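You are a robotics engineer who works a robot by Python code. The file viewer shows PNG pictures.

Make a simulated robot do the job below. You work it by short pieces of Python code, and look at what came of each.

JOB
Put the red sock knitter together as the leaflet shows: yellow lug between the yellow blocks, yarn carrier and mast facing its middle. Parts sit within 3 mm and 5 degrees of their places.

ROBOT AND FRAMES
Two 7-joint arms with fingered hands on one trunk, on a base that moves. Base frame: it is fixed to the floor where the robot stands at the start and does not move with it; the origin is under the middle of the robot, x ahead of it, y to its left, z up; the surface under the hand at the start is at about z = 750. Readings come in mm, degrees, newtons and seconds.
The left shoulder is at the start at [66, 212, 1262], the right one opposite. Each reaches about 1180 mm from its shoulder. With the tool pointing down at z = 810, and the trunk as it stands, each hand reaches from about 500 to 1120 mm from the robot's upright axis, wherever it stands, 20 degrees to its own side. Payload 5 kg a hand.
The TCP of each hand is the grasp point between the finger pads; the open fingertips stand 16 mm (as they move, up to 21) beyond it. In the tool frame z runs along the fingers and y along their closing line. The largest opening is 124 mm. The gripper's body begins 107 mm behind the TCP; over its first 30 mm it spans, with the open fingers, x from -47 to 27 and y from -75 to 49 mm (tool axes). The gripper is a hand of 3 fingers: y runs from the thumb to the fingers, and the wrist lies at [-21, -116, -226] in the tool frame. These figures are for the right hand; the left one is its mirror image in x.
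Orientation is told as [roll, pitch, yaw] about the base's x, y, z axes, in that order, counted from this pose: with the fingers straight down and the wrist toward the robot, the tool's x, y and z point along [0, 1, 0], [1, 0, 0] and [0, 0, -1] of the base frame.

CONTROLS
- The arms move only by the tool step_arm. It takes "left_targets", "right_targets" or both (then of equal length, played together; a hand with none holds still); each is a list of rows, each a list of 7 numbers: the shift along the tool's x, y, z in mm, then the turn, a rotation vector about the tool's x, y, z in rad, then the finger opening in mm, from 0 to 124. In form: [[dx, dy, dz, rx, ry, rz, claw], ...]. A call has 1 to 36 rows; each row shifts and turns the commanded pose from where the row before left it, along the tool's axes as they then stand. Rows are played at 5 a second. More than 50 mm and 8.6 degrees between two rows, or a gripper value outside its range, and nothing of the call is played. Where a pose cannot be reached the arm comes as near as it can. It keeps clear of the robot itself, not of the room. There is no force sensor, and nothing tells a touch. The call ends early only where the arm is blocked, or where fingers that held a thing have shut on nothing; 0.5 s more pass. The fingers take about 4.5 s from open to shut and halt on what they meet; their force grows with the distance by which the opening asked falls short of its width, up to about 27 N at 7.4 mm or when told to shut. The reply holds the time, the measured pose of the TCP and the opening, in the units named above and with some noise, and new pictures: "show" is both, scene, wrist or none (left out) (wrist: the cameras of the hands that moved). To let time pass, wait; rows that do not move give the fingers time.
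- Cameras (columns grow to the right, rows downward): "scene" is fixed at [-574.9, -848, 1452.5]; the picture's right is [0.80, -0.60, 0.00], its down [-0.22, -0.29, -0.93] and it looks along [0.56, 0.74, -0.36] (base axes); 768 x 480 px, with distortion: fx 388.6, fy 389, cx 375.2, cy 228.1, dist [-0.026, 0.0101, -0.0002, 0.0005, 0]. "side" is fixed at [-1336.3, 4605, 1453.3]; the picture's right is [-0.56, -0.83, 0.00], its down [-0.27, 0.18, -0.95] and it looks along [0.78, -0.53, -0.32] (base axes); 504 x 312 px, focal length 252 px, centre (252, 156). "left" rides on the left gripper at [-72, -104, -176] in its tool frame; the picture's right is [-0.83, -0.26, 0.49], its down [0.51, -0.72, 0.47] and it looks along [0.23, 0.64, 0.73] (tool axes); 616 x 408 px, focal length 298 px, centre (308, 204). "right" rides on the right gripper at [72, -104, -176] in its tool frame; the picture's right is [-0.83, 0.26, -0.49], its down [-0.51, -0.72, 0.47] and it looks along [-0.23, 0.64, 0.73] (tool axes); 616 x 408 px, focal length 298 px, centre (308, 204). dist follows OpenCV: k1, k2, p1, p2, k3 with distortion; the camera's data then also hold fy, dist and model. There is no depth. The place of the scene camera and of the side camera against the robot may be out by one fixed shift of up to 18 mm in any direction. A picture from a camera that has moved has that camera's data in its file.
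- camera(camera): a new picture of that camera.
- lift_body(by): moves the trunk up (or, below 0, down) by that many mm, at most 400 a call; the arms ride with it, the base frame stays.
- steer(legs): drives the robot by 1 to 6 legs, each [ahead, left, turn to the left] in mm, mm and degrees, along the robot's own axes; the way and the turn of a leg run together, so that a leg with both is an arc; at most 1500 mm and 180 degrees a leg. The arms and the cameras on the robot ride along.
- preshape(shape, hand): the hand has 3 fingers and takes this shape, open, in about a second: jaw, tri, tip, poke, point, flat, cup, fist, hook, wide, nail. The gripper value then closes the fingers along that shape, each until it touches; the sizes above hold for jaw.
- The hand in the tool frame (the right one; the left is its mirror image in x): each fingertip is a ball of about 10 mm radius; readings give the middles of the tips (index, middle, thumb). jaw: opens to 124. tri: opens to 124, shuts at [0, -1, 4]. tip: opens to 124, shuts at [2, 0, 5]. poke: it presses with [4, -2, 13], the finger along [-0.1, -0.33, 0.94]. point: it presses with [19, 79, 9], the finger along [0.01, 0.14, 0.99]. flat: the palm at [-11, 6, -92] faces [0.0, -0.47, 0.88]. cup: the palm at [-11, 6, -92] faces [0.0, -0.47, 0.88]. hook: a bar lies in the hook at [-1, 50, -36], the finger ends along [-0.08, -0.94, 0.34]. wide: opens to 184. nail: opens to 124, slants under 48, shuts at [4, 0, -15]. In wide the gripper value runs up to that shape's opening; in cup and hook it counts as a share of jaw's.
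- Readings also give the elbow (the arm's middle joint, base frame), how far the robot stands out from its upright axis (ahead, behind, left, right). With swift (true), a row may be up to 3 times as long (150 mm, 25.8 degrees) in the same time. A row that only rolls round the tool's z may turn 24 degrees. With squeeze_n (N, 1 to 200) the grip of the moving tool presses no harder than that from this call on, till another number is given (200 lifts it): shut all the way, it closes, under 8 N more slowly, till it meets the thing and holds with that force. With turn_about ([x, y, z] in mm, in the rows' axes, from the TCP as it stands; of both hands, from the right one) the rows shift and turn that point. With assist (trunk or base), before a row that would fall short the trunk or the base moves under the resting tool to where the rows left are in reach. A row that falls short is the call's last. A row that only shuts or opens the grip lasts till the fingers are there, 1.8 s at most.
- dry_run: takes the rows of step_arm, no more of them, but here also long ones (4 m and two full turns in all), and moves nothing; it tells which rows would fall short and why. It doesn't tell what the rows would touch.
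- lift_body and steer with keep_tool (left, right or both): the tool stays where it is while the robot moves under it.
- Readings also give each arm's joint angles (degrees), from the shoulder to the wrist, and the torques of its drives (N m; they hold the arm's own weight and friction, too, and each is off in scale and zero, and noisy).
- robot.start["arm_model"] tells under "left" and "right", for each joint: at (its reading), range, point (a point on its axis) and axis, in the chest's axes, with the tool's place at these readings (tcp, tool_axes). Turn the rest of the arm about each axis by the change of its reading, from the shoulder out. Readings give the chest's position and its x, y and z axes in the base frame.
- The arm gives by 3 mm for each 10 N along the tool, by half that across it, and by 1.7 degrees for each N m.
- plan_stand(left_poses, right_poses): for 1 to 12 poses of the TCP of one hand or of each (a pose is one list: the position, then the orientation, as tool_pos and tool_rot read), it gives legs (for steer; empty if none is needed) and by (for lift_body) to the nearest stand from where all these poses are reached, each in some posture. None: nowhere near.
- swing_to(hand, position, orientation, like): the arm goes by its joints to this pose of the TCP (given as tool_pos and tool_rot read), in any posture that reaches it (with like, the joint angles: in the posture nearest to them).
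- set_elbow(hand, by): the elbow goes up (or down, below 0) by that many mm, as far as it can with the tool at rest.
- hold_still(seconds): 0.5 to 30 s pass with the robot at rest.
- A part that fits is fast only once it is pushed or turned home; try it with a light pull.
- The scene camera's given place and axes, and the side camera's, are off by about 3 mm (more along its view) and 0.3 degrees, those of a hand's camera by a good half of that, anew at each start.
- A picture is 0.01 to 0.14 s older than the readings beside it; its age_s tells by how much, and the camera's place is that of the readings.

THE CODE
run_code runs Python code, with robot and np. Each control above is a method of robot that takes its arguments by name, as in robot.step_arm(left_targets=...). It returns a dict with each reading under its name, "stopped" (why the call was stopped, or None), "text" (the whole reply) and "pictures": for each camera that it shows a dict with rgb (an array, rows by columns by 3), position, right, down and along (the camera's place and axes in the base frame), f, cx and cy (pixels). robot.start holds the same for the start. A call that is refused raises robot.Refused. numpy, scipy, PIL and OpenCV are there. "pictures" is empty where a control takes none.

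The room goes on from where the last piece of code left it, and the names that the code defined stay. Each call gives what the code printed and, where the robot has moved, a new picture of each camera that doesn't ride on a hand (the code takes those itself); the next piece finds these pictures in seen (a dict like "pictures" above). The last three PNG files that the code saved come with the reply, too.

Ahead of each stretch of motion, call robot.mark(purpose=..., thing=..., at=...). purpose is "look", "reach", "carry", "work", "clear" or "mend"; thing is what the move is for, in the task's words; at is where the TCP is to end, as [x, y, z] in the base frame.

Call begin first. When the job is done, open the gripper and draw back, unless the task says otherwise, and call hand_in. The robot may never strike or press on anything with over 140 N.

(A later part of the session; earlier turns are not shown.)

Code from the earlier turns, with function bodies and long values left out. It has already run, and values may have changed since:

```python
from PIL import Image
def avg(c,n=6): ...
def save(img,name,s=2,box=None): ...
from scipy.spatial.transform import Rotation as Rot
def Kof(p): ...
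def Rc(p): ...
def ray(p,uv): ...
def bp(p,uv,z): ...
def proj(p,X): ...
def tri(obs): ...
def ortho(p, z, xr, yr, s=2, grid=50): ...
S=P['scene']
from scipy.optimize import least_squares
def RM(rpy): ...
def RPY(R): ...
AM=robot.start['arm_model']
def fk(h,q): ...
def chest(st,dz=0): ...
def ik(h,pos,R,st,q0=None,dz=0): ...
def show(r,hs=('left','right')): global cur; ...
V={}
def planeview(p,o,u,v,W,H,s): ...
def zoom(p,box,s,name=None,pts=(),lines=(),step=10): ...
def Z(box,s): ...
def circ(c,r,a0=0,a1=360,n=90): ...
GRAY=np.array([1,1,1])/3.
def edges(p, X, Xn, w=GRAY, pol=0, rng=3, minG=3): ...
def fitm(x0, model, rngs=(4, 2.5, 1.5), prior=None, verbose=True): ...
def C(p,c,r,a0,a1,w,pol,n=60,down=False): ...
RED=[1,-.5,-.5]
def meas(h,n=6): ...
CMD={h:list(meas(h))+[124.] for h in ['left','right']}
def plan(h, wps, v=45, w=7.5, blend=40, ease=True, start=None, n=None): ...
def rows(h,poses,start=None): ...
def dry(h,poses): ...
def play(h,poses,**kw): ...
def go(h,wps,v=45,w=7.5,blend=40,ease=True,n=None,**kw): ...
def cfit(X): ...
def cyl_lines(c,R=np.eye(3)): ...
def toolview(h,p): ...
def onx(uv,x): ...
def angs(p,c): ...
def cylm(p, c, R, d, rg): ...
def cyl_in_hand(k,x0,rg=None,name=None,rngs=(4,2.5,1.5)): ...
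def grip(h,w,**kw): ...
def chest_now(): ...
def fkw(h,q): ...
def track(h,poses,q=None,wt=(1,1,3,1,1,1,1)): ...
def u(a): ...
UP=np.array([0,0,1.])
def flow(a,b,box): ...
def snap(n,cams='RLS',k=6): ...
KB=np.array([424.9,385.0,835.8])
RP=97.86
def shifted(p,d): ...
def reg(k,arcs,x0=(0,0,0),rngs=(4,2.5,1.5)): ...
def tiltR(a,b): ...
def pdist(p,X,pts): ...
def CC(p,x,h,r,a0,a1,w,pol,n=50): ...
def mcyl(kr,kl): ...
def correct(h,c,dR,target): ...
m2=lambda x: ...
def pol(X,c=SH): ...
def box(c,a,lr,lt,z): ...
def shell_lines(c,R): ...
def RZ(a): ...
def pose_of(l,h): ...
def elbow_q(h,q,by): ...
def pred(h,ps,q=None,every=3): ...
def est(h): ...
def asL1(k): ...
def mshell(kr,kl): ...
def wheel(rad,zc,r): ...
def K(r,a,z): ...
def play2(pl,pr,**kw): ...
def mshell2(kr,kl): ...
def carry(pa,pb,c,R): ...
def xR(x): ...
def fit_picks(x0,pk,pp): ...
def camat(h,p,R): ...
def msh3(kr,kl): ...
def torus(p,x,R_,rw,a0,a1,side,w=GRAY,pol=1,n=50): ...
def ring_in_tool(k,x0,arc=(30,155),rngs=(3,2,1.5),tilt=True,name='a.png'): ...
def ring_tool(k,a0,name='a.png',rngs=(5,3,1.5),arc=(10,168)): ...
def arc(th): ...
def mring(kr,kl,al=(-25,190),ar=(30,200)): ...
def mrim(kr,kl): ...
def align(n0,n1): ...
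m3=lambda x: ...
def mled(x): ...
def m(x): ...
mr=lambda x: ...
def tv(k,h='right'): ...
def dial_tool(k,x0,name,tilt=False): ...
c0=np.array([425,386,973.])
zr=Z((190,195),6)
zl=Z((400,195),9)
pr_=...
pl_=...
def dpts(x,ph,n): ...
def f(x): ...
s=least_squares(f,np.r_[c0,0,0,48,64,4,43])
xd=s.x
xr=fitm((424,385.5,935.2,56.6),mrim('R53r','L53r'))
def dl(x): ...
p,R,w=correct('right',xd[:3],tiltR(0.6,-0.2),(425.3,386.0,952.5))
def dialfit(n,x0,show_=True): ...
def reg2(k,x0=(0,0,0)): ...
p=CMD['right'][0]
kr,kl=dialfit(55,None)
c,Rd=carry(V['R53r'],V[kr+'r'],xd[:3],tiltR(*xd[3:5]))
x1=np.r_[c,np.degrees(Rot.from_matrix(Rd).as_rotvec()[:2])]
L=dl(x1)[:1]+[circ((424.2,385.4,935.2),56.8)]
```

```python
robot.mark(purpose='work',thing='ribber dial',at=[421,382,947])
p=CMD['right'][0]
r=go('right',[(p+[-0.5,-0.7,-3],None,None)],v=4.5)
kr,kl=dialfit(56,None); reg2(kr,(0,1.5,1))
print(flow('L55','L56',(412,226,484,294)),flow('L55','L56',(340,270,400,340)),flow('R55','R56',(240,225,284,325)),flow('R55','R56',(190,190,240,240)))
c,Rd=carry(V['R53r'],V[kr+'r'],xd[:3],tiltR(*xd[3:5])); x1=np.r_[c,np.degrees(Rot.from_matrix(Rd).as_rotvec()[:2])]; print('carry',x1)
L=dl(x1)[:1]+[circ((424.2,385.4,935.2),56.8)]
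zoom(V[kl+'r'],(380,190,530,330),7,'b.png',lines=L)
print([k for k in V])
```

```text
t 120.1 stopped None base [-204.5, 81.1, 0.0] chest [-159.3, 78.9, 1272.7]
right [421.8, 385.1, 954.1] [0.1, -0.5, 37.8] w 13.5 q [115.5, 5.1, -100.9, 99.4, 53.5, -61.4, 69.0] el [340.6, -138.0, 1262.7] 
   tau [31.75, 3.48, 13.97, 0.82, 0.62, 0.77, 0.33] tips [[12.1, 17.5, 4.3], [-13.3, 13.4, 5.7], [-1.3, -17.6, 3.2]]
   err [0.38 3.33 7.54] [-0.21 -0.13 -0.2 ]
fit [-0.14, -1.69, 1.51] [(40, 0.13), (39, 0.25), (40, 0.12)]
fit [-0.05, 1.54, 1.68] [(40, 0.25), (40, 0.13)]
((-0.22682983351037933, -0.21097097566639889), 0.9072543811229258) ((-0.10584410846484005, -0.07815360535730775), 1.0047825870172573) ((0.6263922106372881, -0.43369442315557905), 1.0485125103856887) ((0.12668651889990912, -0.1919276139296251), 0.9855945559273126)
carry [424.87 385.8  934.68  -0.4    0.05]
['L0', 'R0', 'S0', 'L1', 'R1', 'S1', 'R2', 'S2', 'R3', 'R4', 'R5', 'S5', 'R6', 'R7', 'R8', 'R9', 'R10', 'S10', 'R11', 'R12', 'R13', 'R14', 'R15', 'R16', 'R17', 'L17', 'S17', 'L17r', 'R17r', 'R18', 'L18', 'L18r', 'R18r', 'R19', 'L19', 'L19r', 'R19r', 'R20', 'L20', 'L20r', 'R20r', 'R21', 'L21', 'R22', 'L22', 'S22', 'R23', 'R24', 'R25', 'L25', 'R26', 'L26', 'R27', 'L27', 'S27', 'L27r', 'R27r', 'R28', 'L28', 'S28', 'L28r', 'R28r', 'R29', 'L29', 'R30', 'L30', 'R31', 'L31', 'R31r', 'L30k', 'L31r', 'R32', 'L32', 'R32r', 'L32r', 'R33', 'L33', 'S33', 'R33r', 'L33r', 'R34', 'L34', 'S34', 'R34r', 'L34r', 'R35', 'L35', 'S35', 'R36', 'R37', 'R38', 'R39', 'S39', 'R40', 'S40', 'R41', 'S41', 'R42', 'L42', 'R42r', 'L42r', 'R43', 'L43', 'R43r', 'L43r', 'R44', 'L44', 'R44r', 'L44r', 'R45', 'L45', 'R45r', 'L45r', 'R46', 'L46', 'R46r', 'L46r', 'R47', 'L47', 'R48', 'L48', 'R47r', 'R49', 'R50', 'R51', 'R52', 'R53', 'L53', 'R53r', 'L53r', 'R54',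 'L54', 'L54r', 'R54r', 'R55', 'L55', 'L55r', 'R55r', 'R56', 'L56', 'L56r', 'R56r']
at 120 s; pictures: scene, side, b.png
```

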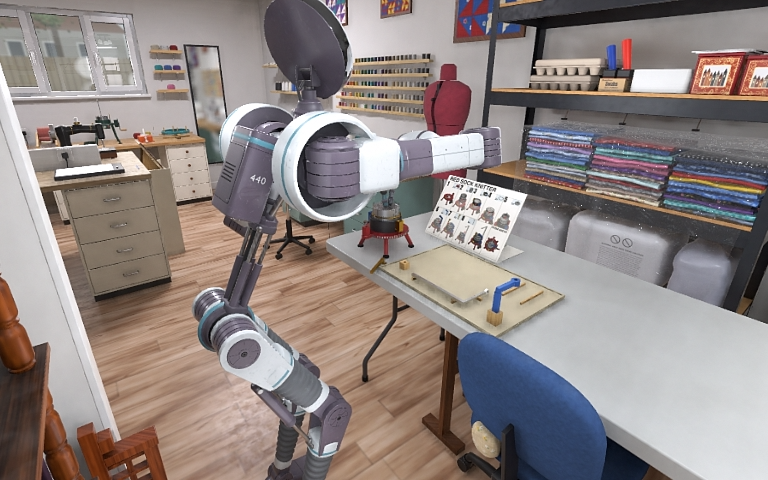

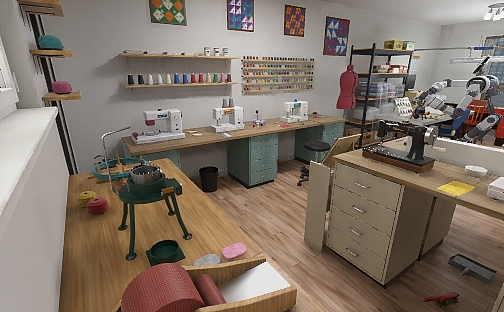

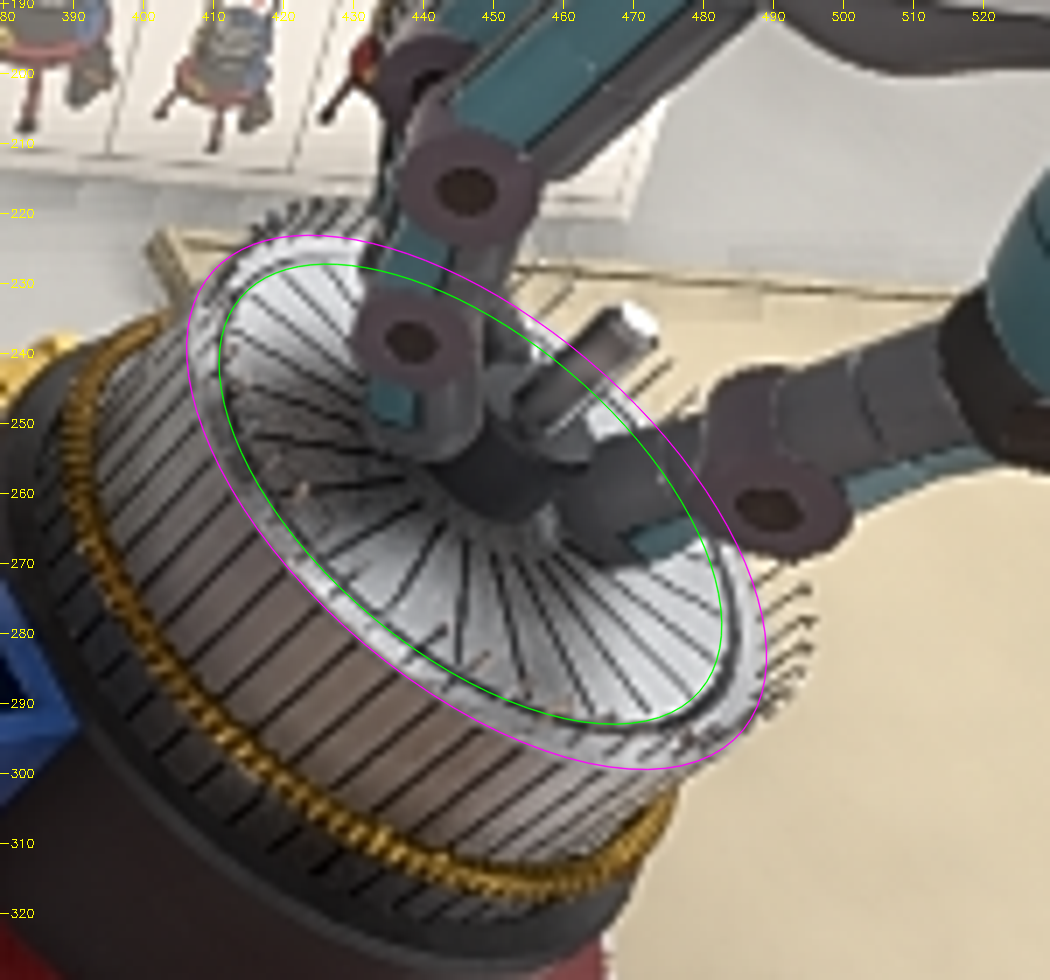

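```python
for k in V:
    if k[0] in 'RL' and k[-1].isdigit():
        p=V[k]; X=np.array([[330,-255,860],[330,-255,780],[410,-255,860.]]); 
        d=(X-p['position'])@p['along']; uv=proj(p,X)
        ok=(d>0)&(uv[:,0]>0)&(uv[:,0]<616)&(uv[:,1]>0)&(uv[:,1]<408)
        if ok.any(): print(k,ok,uv.round().tolist(),d.round(),np.round(p['position']))
snap(56,'S',10)
zoom(V['S56'],(470,265,560,335),12,'a.png')
```

```text
L28 [False  True  True] [[635.0, 395.0], [592.0, 407.0], [599.0, 352.0]] [569. 614. 625.] [ 292.  623. 1132.]
L29 [False  True  True] [[641.0, 393.0], [595.0, 406.0], [603.0, 347.0]] [534. 580. 590.] [ 294.  578. 1109.]
L30 [False  True  True] [[640.0, 393.0], [595.0, 406.0], [602.0, 347.0]] [534. 580. 590.] [ 294.  578. 1108.]
L31 [False  True  True] [[647.0, 394.0], [600.0, 407.0], [608.0, 347.0]] [527. 573. 583.] [ 295.  574. 1107.]
L32 [ True False  True] [[615.0, 400.0], [571.0, 412.0], [580.0, 354.0]] [552. 594. 607.] [ 302.  593. 1062.]
L33 [False False  True] [[629.0, 402.0], [582.0, 415.0], [592.0, 355.0]] [538. 577. 594.] [ 297.  598. 1010.]
at 120 s; pictures: a.png
```

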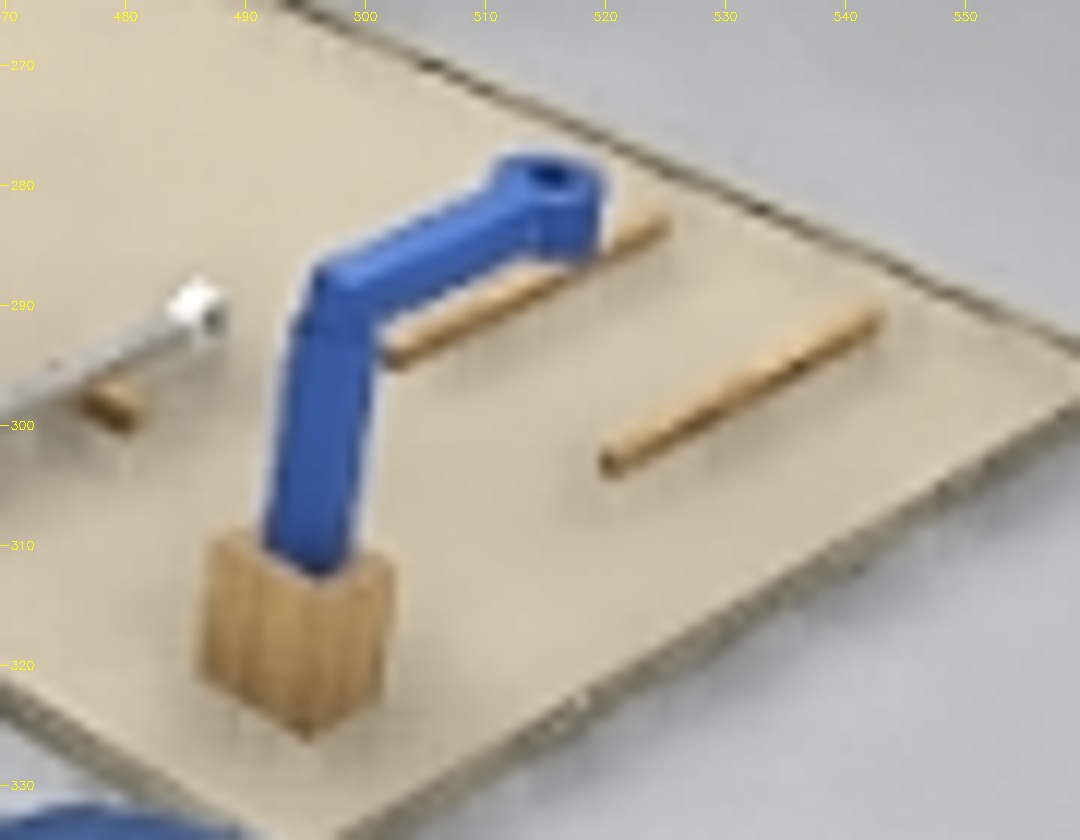

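```python
zoom(V['L32'],(540,320,616,408),11,'a.png')
zoom(V['L29'],(540,320,616,408),11,'b.png')
zs=Z((470,265),12)
print(S['position'],V['S56']['position'],V['S1']['position'])
for nm,uv,z in [('blk near bottom',(307,740),758),('left',(197,668),758),('right',(383,693),758)]:
    print(nm,bp(S,zs(*uv),z))
for z in (850,860,870,880): print(z,bp(S,zs(549,174),z),bp(S,zs(336,276),z))
for z in (790,795,800): print(z,bp(S,zs(320,612),z),bp(S,zs(210,541),z),bp(S,zs(396,567),z))
```

```text
[-574.9 -848.  1452.5] [-574.9 -848.  1452.5] [-574.9 -848.  1452.5]
blk near bottom [ 296.96 -288.89  758.  ]
left [ 300.13 -252.6   758.  ]
right [ 328.81 -288.18  758.  ]
850 [ 442.24 -244.88  850.  ] [ 352.1  -243.67  850.  ]
860 [ 425.36 -254.89  860.  ] [ 336.71 -253.7   860.  ]
870 [ 408.47 -264.9   870.  ] [ 321.33 -263.73  870.  ]
880 [ 391.59 -274.91  880.  ] [ 305.94 -273.76  880.  ]
790 [ 303.5  -283.42  790.  ] [ 307.48 -246.73  790.  ] [ 335.27 -282.75  790.  ]
795 [ 296.87 -287.69  795.  ] [ 300.82 -251.27  795.  ] [ 328.4  -287.02  795.  ]
800 [ 290.24 -291.95  800.  ] [ 294.16 -255.81  800.  ] [ 321.53 -291.28  800.  ]
at 120 s; pictures: a.png, b.png
```

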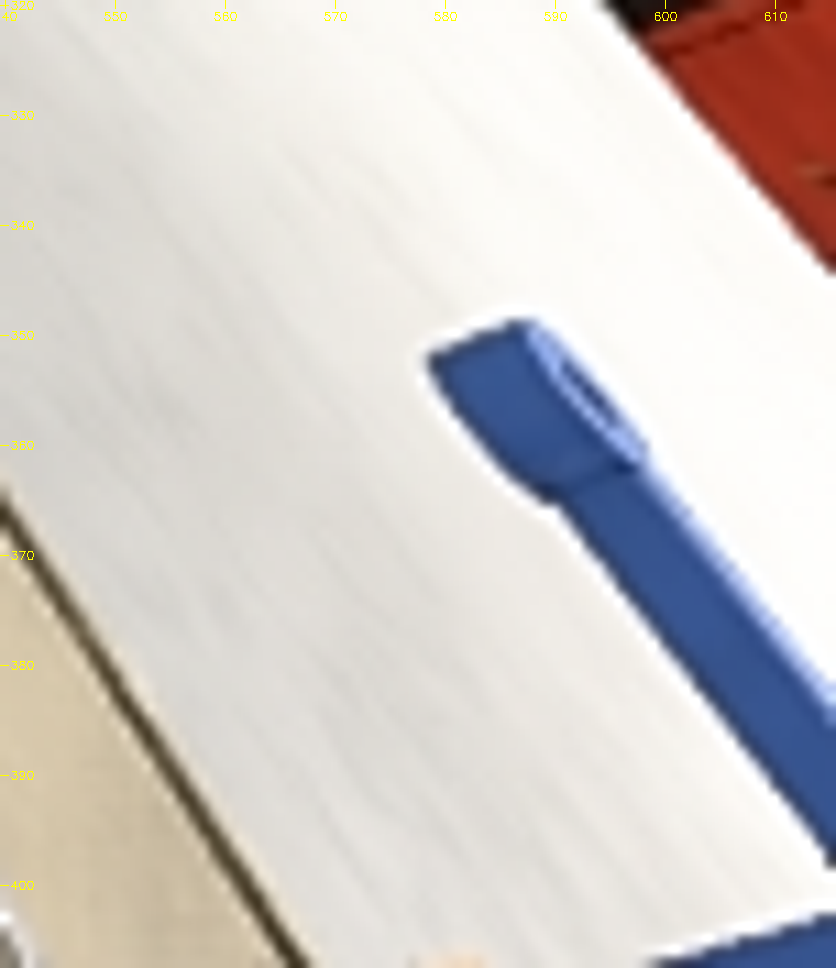

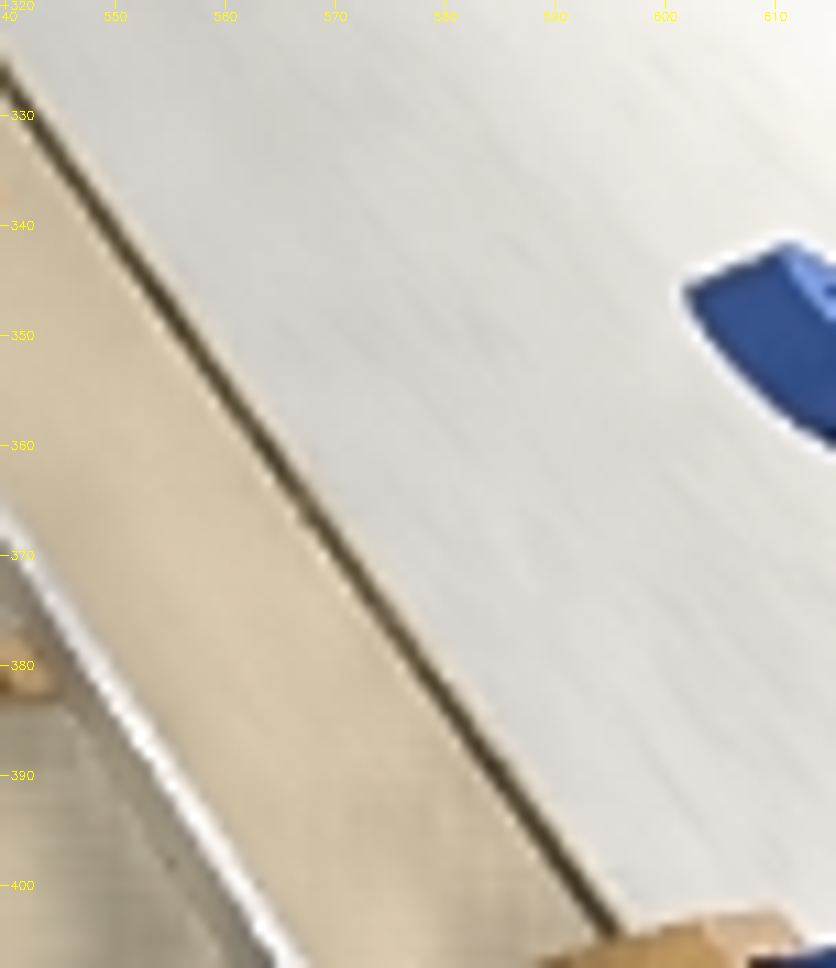

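```python
za=Z((540,320),11)
print(tri([(V['L32r'],za(586,393)),(S,zs(549,174))]))
# scene-camera bias from known points
im=zoom(V['S56'],(350,180,430,280),10,'a.png',pts=[np.array([307.4,371,872.]),K(81,276.5,887),np.array([424.9,385.8,977.3])],lines=[circ(KB,RP)])
print(np.array(AM['right']['range']))
print(np.array(AM['left']['range']))
```

```text
(array([ 403.77, -267.51,  872.32]), [array([ 0.1, -0.2]), array([-0.1,  0.1])])
[[ -66.  170.]
 [ -23.  147.]
 [-147.  147.]
 [   2.  144.]
 [-164.  164.]
 [-115.  115.]
 [-172.  172.]]
[[ -66.  170.]
 [ -23.  147.]
 [-147.  147.]
 [   2.  144.]
 [-164.  164.]
 [-115.  115.]
 [-172.  172.]]
at 120 s; pictures: a.png
```

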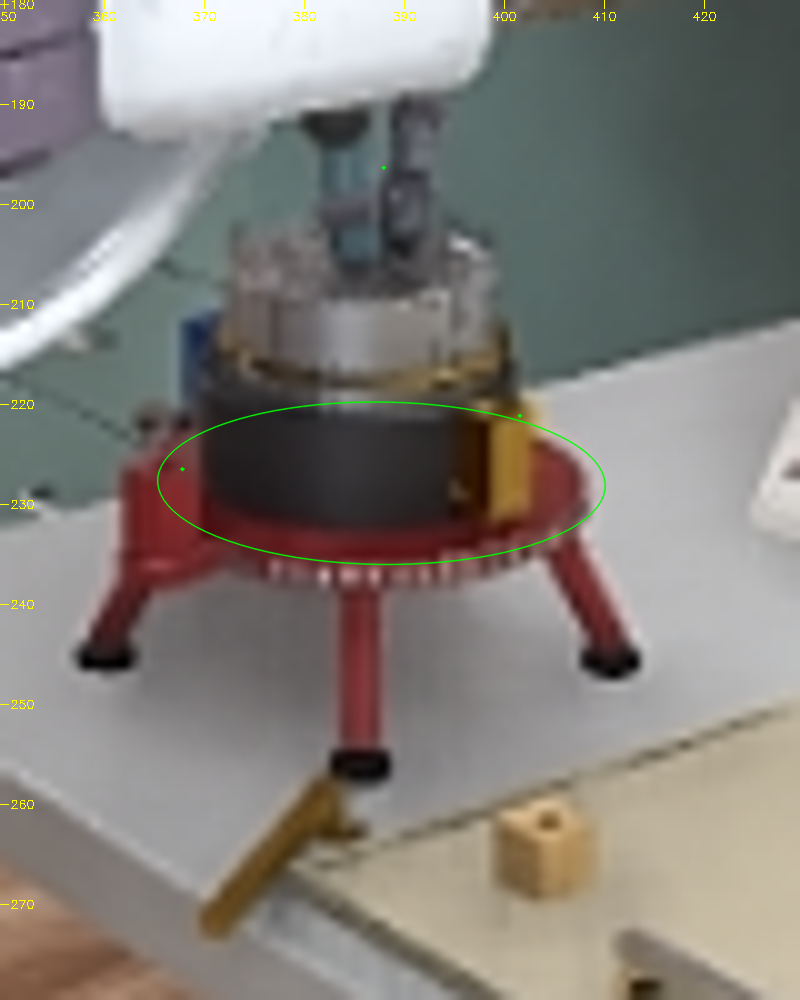

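```python
Sc=shifted(V['S56'],9*np.array(S['right'])+2*np.array(S['down']))
print(Sc['position'])
E,res=tri([(V['L32r'],za(586,393)),(Sc,zs(549,174))]); print(E,res, bp(Sc,zs(336,276),E[2]-2))
print(V['L56']['position'])
p=CMD['right'][0]
st=[p+[0,2,6],CMD['right'][1],42.]
ps=plan('right',[((422,384,1020),None,42),((400,150,1020),(0,0,50),46),((356,-277,985),(0,0,90),50),((356,-277,925),(0,0,90),50)],start=st,blend=60)
q=pred('right',ps)
ps2=plan('right',[((356,-277,865),None,None),((356,-277,940),None,None),((390,50,1050),(0,0,45),None),((420,434,1080),(0,0,6.5),None),((420,434,965),None,None)],start=ps[-1])
pred('right',ps2,q)
```

```text
[-568.16 -854.01 1450.64]
[ 405.54 -275.83  871.74] [array([ 0.4, -0.8]), array([-0.3,  0.5])] [ 325.6  -271.34  869.74]
[ 260.5  691.7 1170.4]
2 tcp [ 420.  359. 1016.] q [120.   9. -98. 103.  59. -62.  65.] el [ 336. -172. 1299.] wr [ 343.  267. 1240.] margin 32 err 0.0
5 tcp [ 408.  232. 1020.] q [121.  25. -99. 116.  62. -57.  55.] el [ 305. -304. 1305.] wr [ 342.  133. 1245.] margin 28 err 0.0
8 tcp [ 395.  100. 1016.] q [ 122.   43. -101.  123.   71.  -49.   34.] el [ 233. -431. 1303.] wr [ 345.   -6. 1241.] margin 21 err 0.0
11 tcp [ 381.  -31. 1005.] q [ 121.   59. -101.  124.   91.  -46.   -3.] el [ 134. -525. 1285.] wr [ 356. -146. 1231.] margin 20 err 0.0
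14 tcp [ 368. -162.  994.] q [117.  72. -99. 119. 111. -54. -41.] el [  42. -576. 1267.] wr [ 367. -279. 1220.] margin 25 err 0.0
17 tcp [ 357. -271.  964.] q [114.  78. -99. 111. 121. -64. -67.] el [  -9. -594. 1257.] wr [ 377. -387. 1189.] margin 33 err 0.0
19 tcp [ 356. -277.  925.] q [ 112.   78. -100.  109.  120.  -61.  -71.] el [  -6. -593. 1249.] wr [ 377. -393. 1151.] margin 35 err 0.0
2 tcp [ 356. -277.  896.] q [ 109.   77. -101.  108.  120.  -58.  -73.] el [   0. -591. 1243.] wr [ 377. -393. 1121.] margin 36 err 0.0
5 tcp [ 365. -194.  968.] q [ 115.   75. -100.  118.  112.  -53.  -46.] el [  20. -585. 1259.] wr [ 363. -311. 1194.] margin 26 err 0.0
8 tcp [ 378.  -67. 1011.] q [ 120.   64. -100.  126.   88.  -48.    0.] el [  99. -548. 1279.] wr [ 341. -179. 1236.] margin 18 err 0.0
11 tcp [ 391.   60. 1050.] q [122.  48. -96. 127.  69. -57.  43.] el [ 205. -462. 1303.] wr [ 322.  -36. 1275.] margin 17 err 0.0
14 tcp [ 401.  193. 1061.] q [122.  28. -95. 121.  61. -70.  69.] el [ 295. -326. 1318.] wr [ 312.  116. 1287.] margin 23 err 0.0
17 tcp [ 412.  326. 1072.] q [123.   9. -94. 107.  60. -81.  85.] el [ 333. -170. 1330.] wr [ 307.  271. 1297.] margin 32 err 0.0
20 tcp [ 420.  433. 1053.] q [122.  -7. -95.  91.  60. -86.  94.] el [ 327.  -42. 1319.] wr [ 307.  399. 1279.] margin 16 err 0.0
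23 tcp [420. 434. 965.] q [ 117.   -7. -100.   90.   54.  -82.   97.] el [ 329.  -36. 1271.] wr [ 307.  400. 1191.] margin 16 err 0.0
at 120 s; pictures: none, as the robot has not moved
```

```python
robot.mark(purpose='clear',thing='ribber dial',at=[422,384,1010])
p,R,_=CMD['right']
r=play('right',[(p+[0,2,5],R,20.),(p+[0,2.5,6.5],R,42.),(p+[0,2.5,6.5],R,42.)],squeeze_n=200)
if r['right_width']<36: r=grip('right',42)
ps=plan('right',[((422,384,1030),None,42),((400,150,1020),(0,0,50),46),((357,-276,985),(0,0,90),50),((357,-276,920),(0,0,90),50)],blend=50)
for a in ps[:5]: print(a[0])
```

```text
t 121.2 stopped None base [-204.5, 81.1, 0.0] chest [-158.4, 79.3, 1272.5]
right [420.1, 386.5, 955.2] [0.1, -0.5, 37.8] w 30.5 q [115.5, 5.0, -100.8, 99.6, 53.3, -61.6, 69.2] el [340.3, -136.6, 1260.8] 
   tau [36.24, 3.46, 18.64, 1.33, 0.01, 0.84, 0.62] tips [[11.4, 26.0, 4.6], [-13.1, 24.7, 4.6], [-0.9, -24.2, 3.0]]
   err [-1.32  2.23  2.14] [-0.21 -0.13 -0.2 ]
t 122.0 stopped None base [-204.5, 81.1, 0.0] chest [-158.5, 79.2, 1272.5]
right [421.3, 384.9, 953.5] [0.1, -0.5, 37.8] w 39.5 q [115.5, 5.0, -100.8, 99.6, 53.3, -61.6, 69.2] el [340.3, -136.6, 1260.8] 
   tau [35.48, 2.92, 20.62, 0.25, -0.3, 1.43, 0.5] tips [[12.1, 25.4, 2.7], [-12.4, 25.4, 3.1], [1.8, -21.7, 1.4]]
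   err [-0.12  0.63  0.44] [-0.21 -0.13 -0.2 ]
[421.53 384.17 967.94]
[421.64 382.94 996.64]
[ 420.32  366.52 1024.35]
[ 416.61  326.7  1027.46]
[ 412.43  282.2  1025.65]
at 122 s; pictures: scene, side
```

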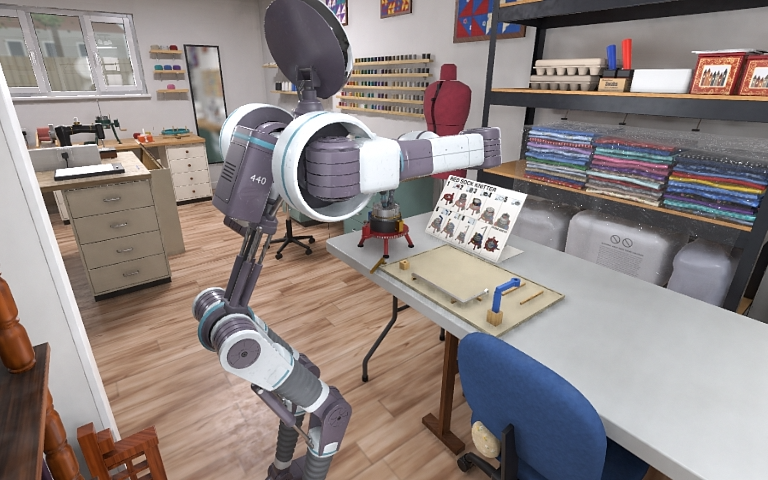

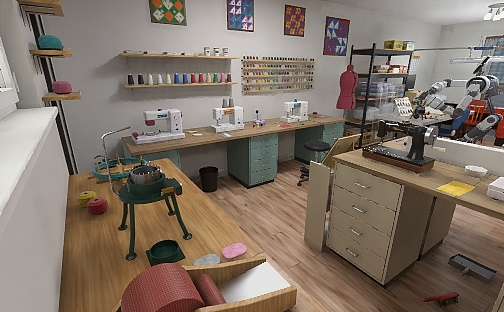

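```python
snap(57,'RL')
a=zoom(V['L57'],(400,190,530,310),7); b=zoom(V['R57'],(240,210,370,330),7)
Image.fromarray(np.hstack([a,b])).save('a.png')
r=robot.camera(camera='right'); print(r['text'])
```

```text
taken
at 122 s; pictures: a.png
```

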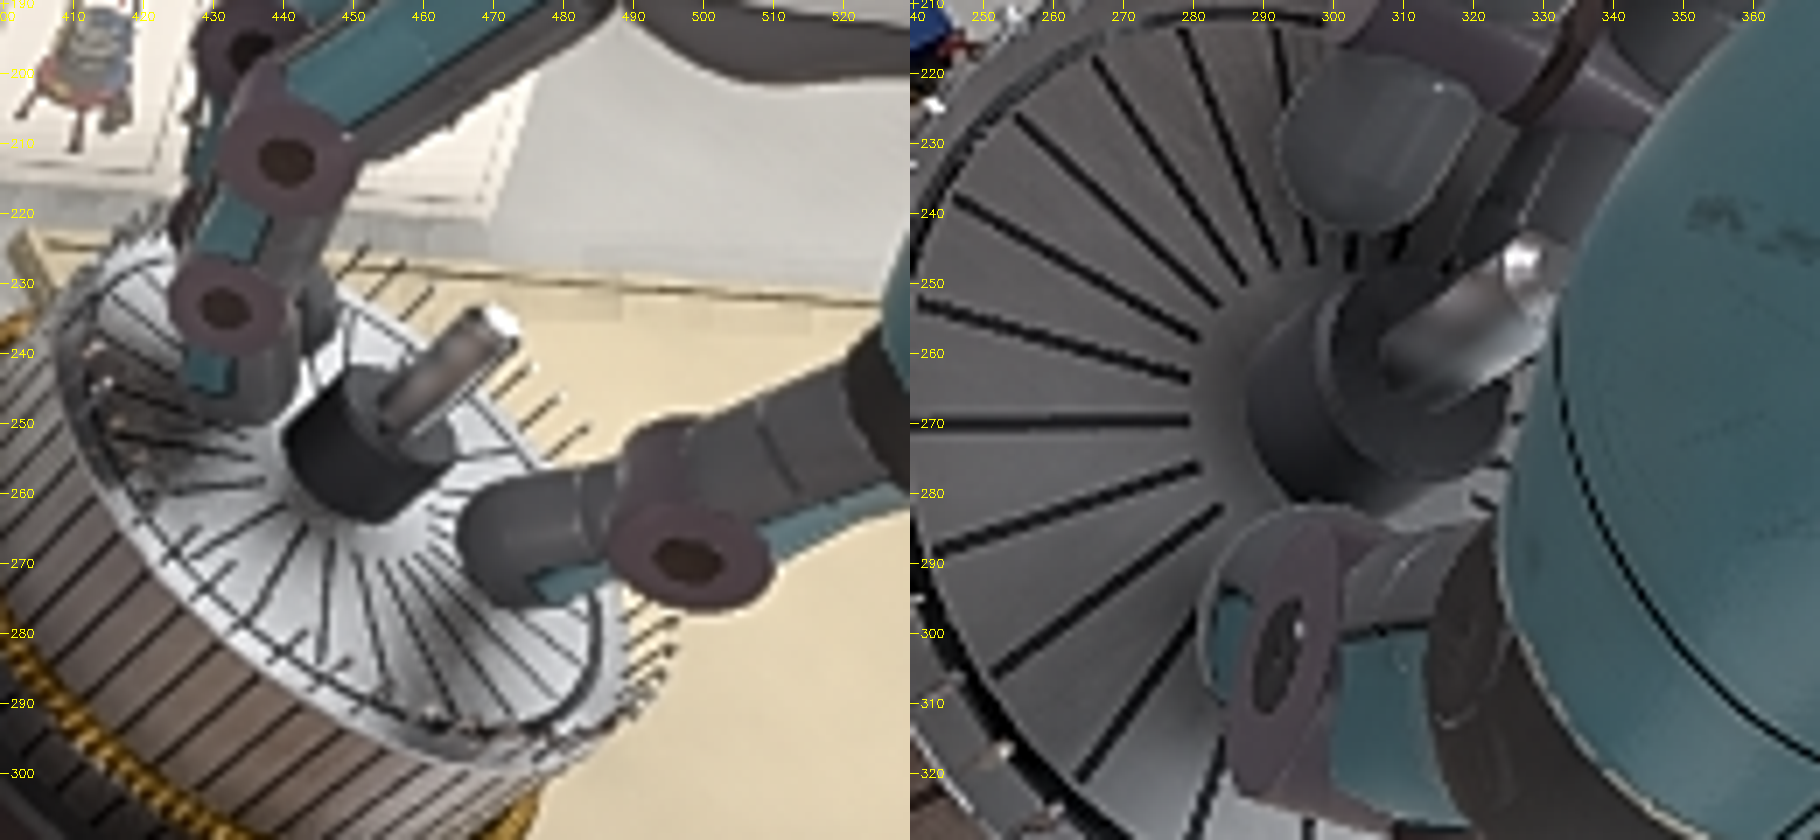

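```python
robot.mark(purpose='reach',thing='ribber arm',at=[357,-276,865])
r=play('right',ps)
snap(58,'RLS')
save(V['R58']['rgb'],'a.png',2); save(V['L58']['rgb'],'b.png',2)
reg('L58',[(20,80),(115,170),(200,225)],x0=(0,0,1.5))
```

```text
t 126.5 stopped None base [-204.5, 81.1, 0.0] chest [-157.8, 80.5, 1272.5]
right [356.2, -275.1, 921.5] [0.1, 0.1, 89.9] w 48.8 q [113.4, 77.7, -102.5, 109.8, 120.4, -60.1, -70.8] el [-3.8, -594.7, 1249.2] 
   tau [21.49, 3.59, 18.26, 1.5, 1.69, 0.77, 0.65] tips [[11.3, 35.3, 4.8], [-12.2, 35.4, 4.7], [0.4, -34.7, 3.8]]
   err [-0.8  0.9  1.5] [-0.1  0.1 -0.1]
fit [-0.79, -0.27, 1.27] [(40, 0.12), (40, 0.13), (40, 0.13)]
at 126 s; pictures: scene, side, a.png, b.png
```

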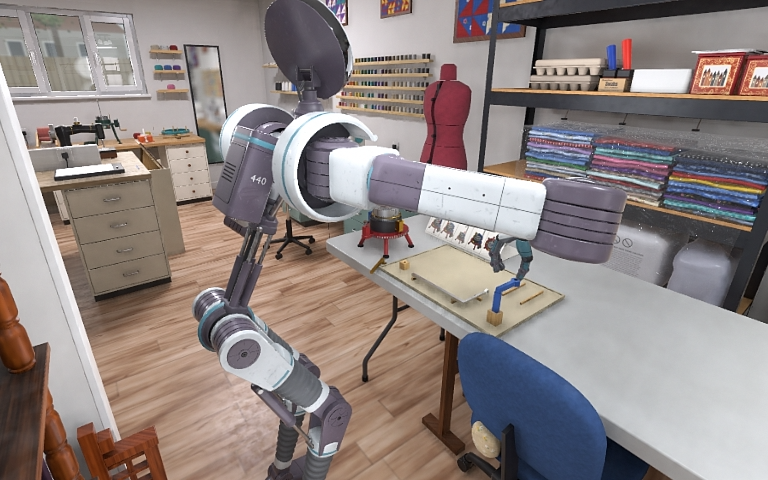

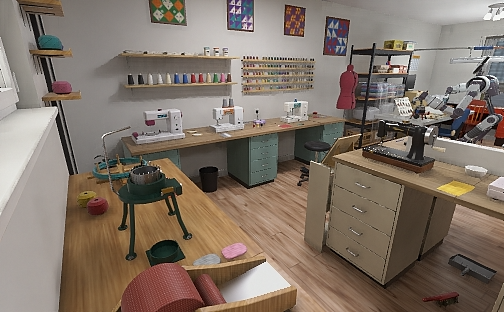

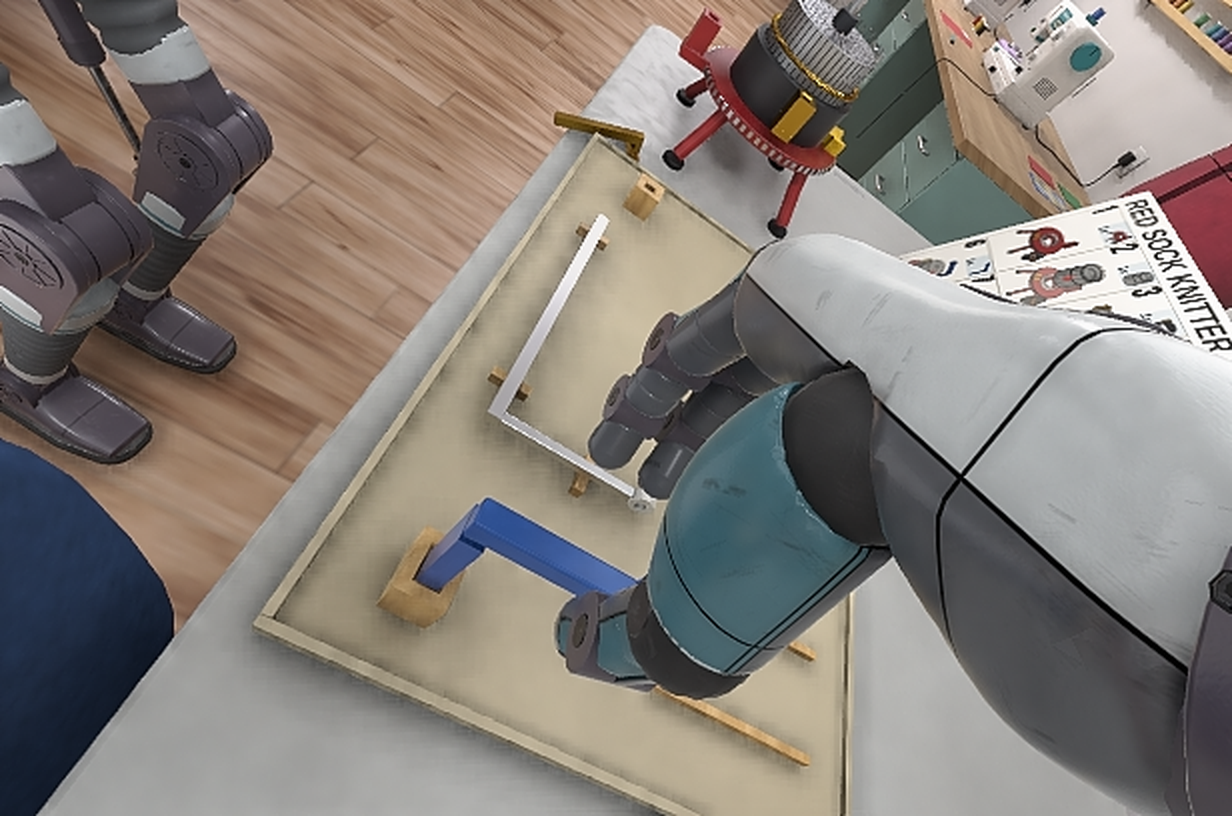

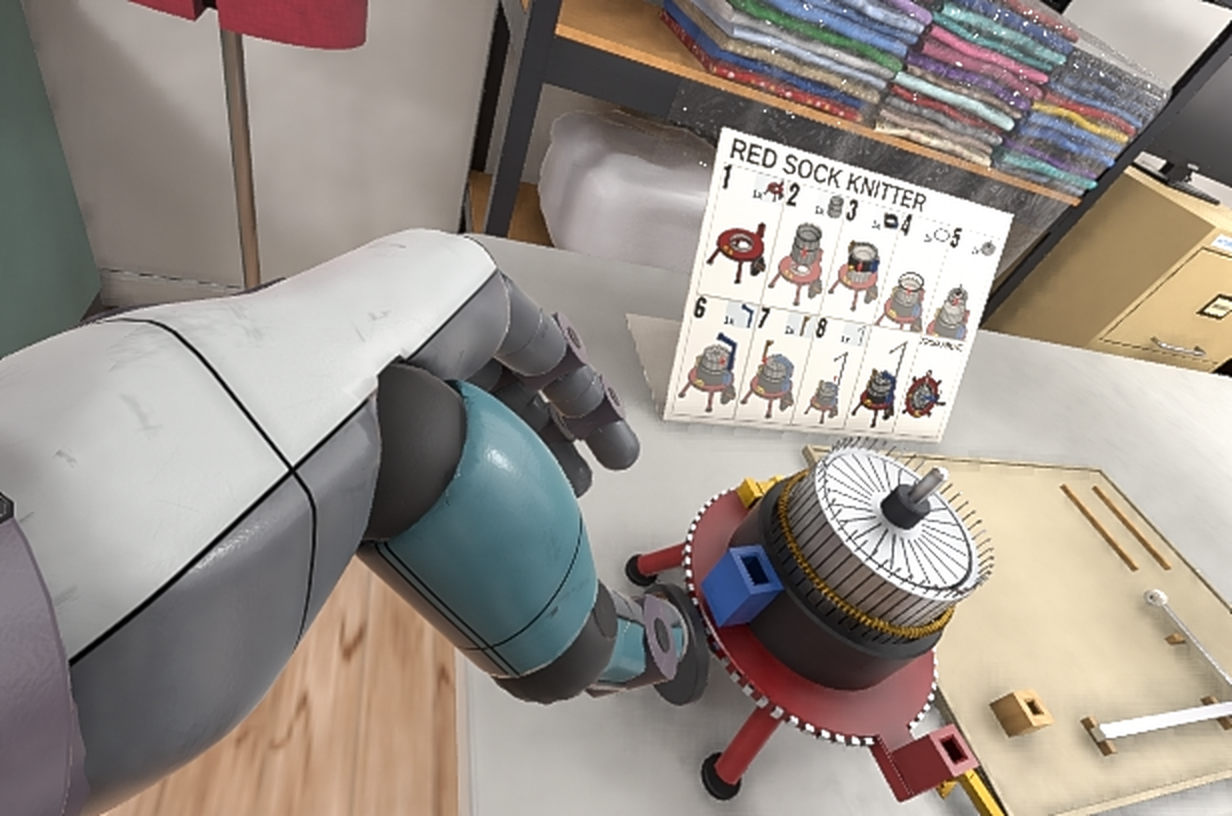

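```python
zoom(V['R58'],(180,235,330,325),9,'a.png')
zoom(V['S58'],(470,240,560,335),11,'b.png',pts=[np.array(cur['right_tool_pos'])+RM(cur['right_tool_rot'])@np.array(t)-9*np.array(S['right'])-2*np.array(S['down']) for t in cur['right_fingertips']])
```

```text
at 126 s; pictures: a.png, b.png
```

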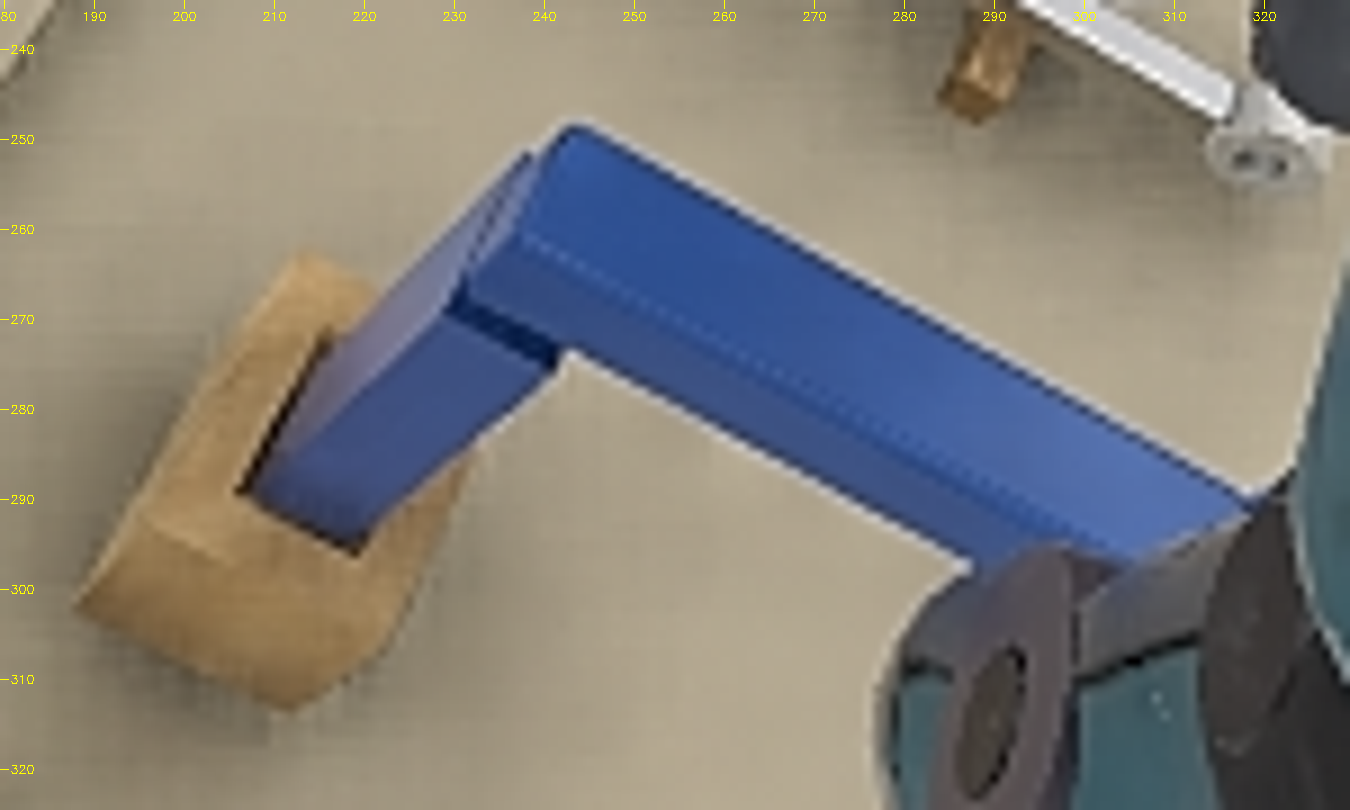

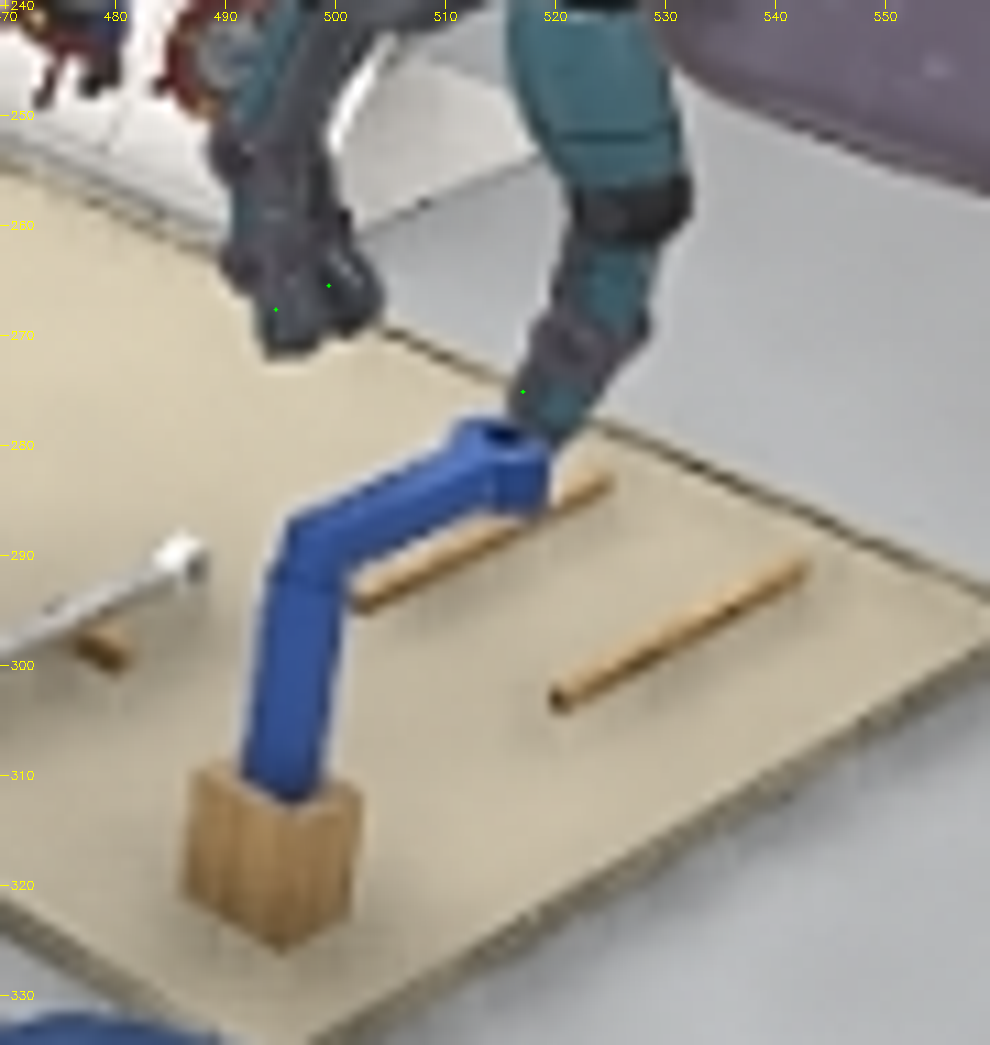

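```python
zz=Z((180,235),9); p=V['R58']
for nm,uv,z in [('blk bot',(76,607),758),('blk bot2',(290,714),758),('blk top',(135,510),795),('blk top far',(305,250),795),('blk top near r',(385,645),795),
  ('hole nl',(233,493),795),('hole nr',(360,558),795),('hole fl',(325,325),795),
  ('post top nl',(443,302),857),('post top nr',(556,368),857),('post top fl',(530,150),857),
  ('beam top fl',(570,120),871),('beam top nl',(515,232),871),('beam top far',(1250,497),871),('beam top near',(1060,545),871),('beam bot near0',(467,295),857),('beam bot near',(565,350),857),('beam bot near2',(972,567),857)]:
    print(nm,bp(p,zz(*uv),z))
Sc=shifted(V['S58'],4*np.array(S['right'])+1*np.array(S['down'])); z2=Z((470,240),11)
print(tri([(p,zz(570,120)),(Sc,z2(288,520))]))
print(tri([(p,zz(76,607)),(Sc,z2(281,953))]))
print(tri([(p,zz(556,368)),(Sc,z2(347,585))]))
print(tri([(V['L32r'],za(586,393)),(Sc,z2(503,435))]))
```

```text
blk bot [ 304.04 -286.54  758.  ]
blk bot2 [ 332.09 -287.28  758.  ]
blk top [ 302.24 -285.36  795.  ]
blk top far [ 304.8  -251.14  795.  ]
blk top near r [ 332.81 -286.85  795.  ]
hole nl [ 310.57 -279.31  795.  ]
hole nr [ 326.17 -279.65  795.  ]
hole fl [ 310.84 -257.97  795.  ]
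post top nl [ 313.83 -275.9   857.  ]
post top nr [ 326.12 -276.6   857.  ]
post top fl [ 314.77 -258.12  857.  ]
beam top fl [ 315.03 -260.6   871.  ]
beam top nl [ 315.03 -273.    871.  ]
beam top far [ 392.63 -261.77  871.  ]
beam top near [ 374.66 -275.52  871.  ]
beam bot near0 [ 315.55 -274.22  857.  ]
beam bot near [ 326.18 -274.63  857.  ]
beam bot near2 [ 372.06 -275.35  857.  ]
(array([ 314.86, -264.5 ,  875.07]), [array([-0.4,  2. ]), array([-0.5, -0.3])])
(array([ 304.92, -286.57,  752.98]), [array([-0.2,  1.5]), array([-0.5, -0.2])])
(array([ 326.55, -277.73,  856.69]), [array([-0.2,  1.5]), array([-0.4, -0.2])])
(array([ 404.5 , -271.28,  871.94]), [array([ 0.2, -0.4]), array([-0.2,  0.3])])
at 126 s; pictures: none, as the robot has not moved
```

```python
r=go('right',[((354.5,-271,890),(0,0,88.8),42),((354.5,-271,866),None,34)],v=14,blend=10)
snap(59,'RS')
p=V['R59']
zoom(p,(190,205,350,325),8,'a.png',pts=[np.array(cur['right_tool_pos'])+RM(cur['right_tool_rot'])@np.array(t) for t in cur['right_fingertips']],lines=[box((356,-268.3),-1.3,82,13.7,871),box((356,-268.3),-1.3,82,13.7,857)])
zoom(V['S59'],(470,240,560,335),11,'b.png')
```

```text
t 128.0 stopped None base [-204.5, 81.1, 0.0] chest [-157.7, 80.8, 1272.4]
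right [353.5, -269.0, 868.2] [0.0, 0.1, 88.8] w 32.7 q [108.2, 76.3, -103.3, 108.7, 118.8, -54.7, -72.3] el [7.2, -590.0, 1238.1] 
   tau [21.26, 7.89, 17.67, 2.8, 1.84, 0.89, 0.75] tips [[12.0, 26.5, 5.4], [-12.5, 26.8, 4.7], [-0.1, -27.1, 3.0]]
   err [-1.   2.   2.2] [-0.1  0.  -0. ]
at 128 s; pictures: scene, side, a.png, b.png
```

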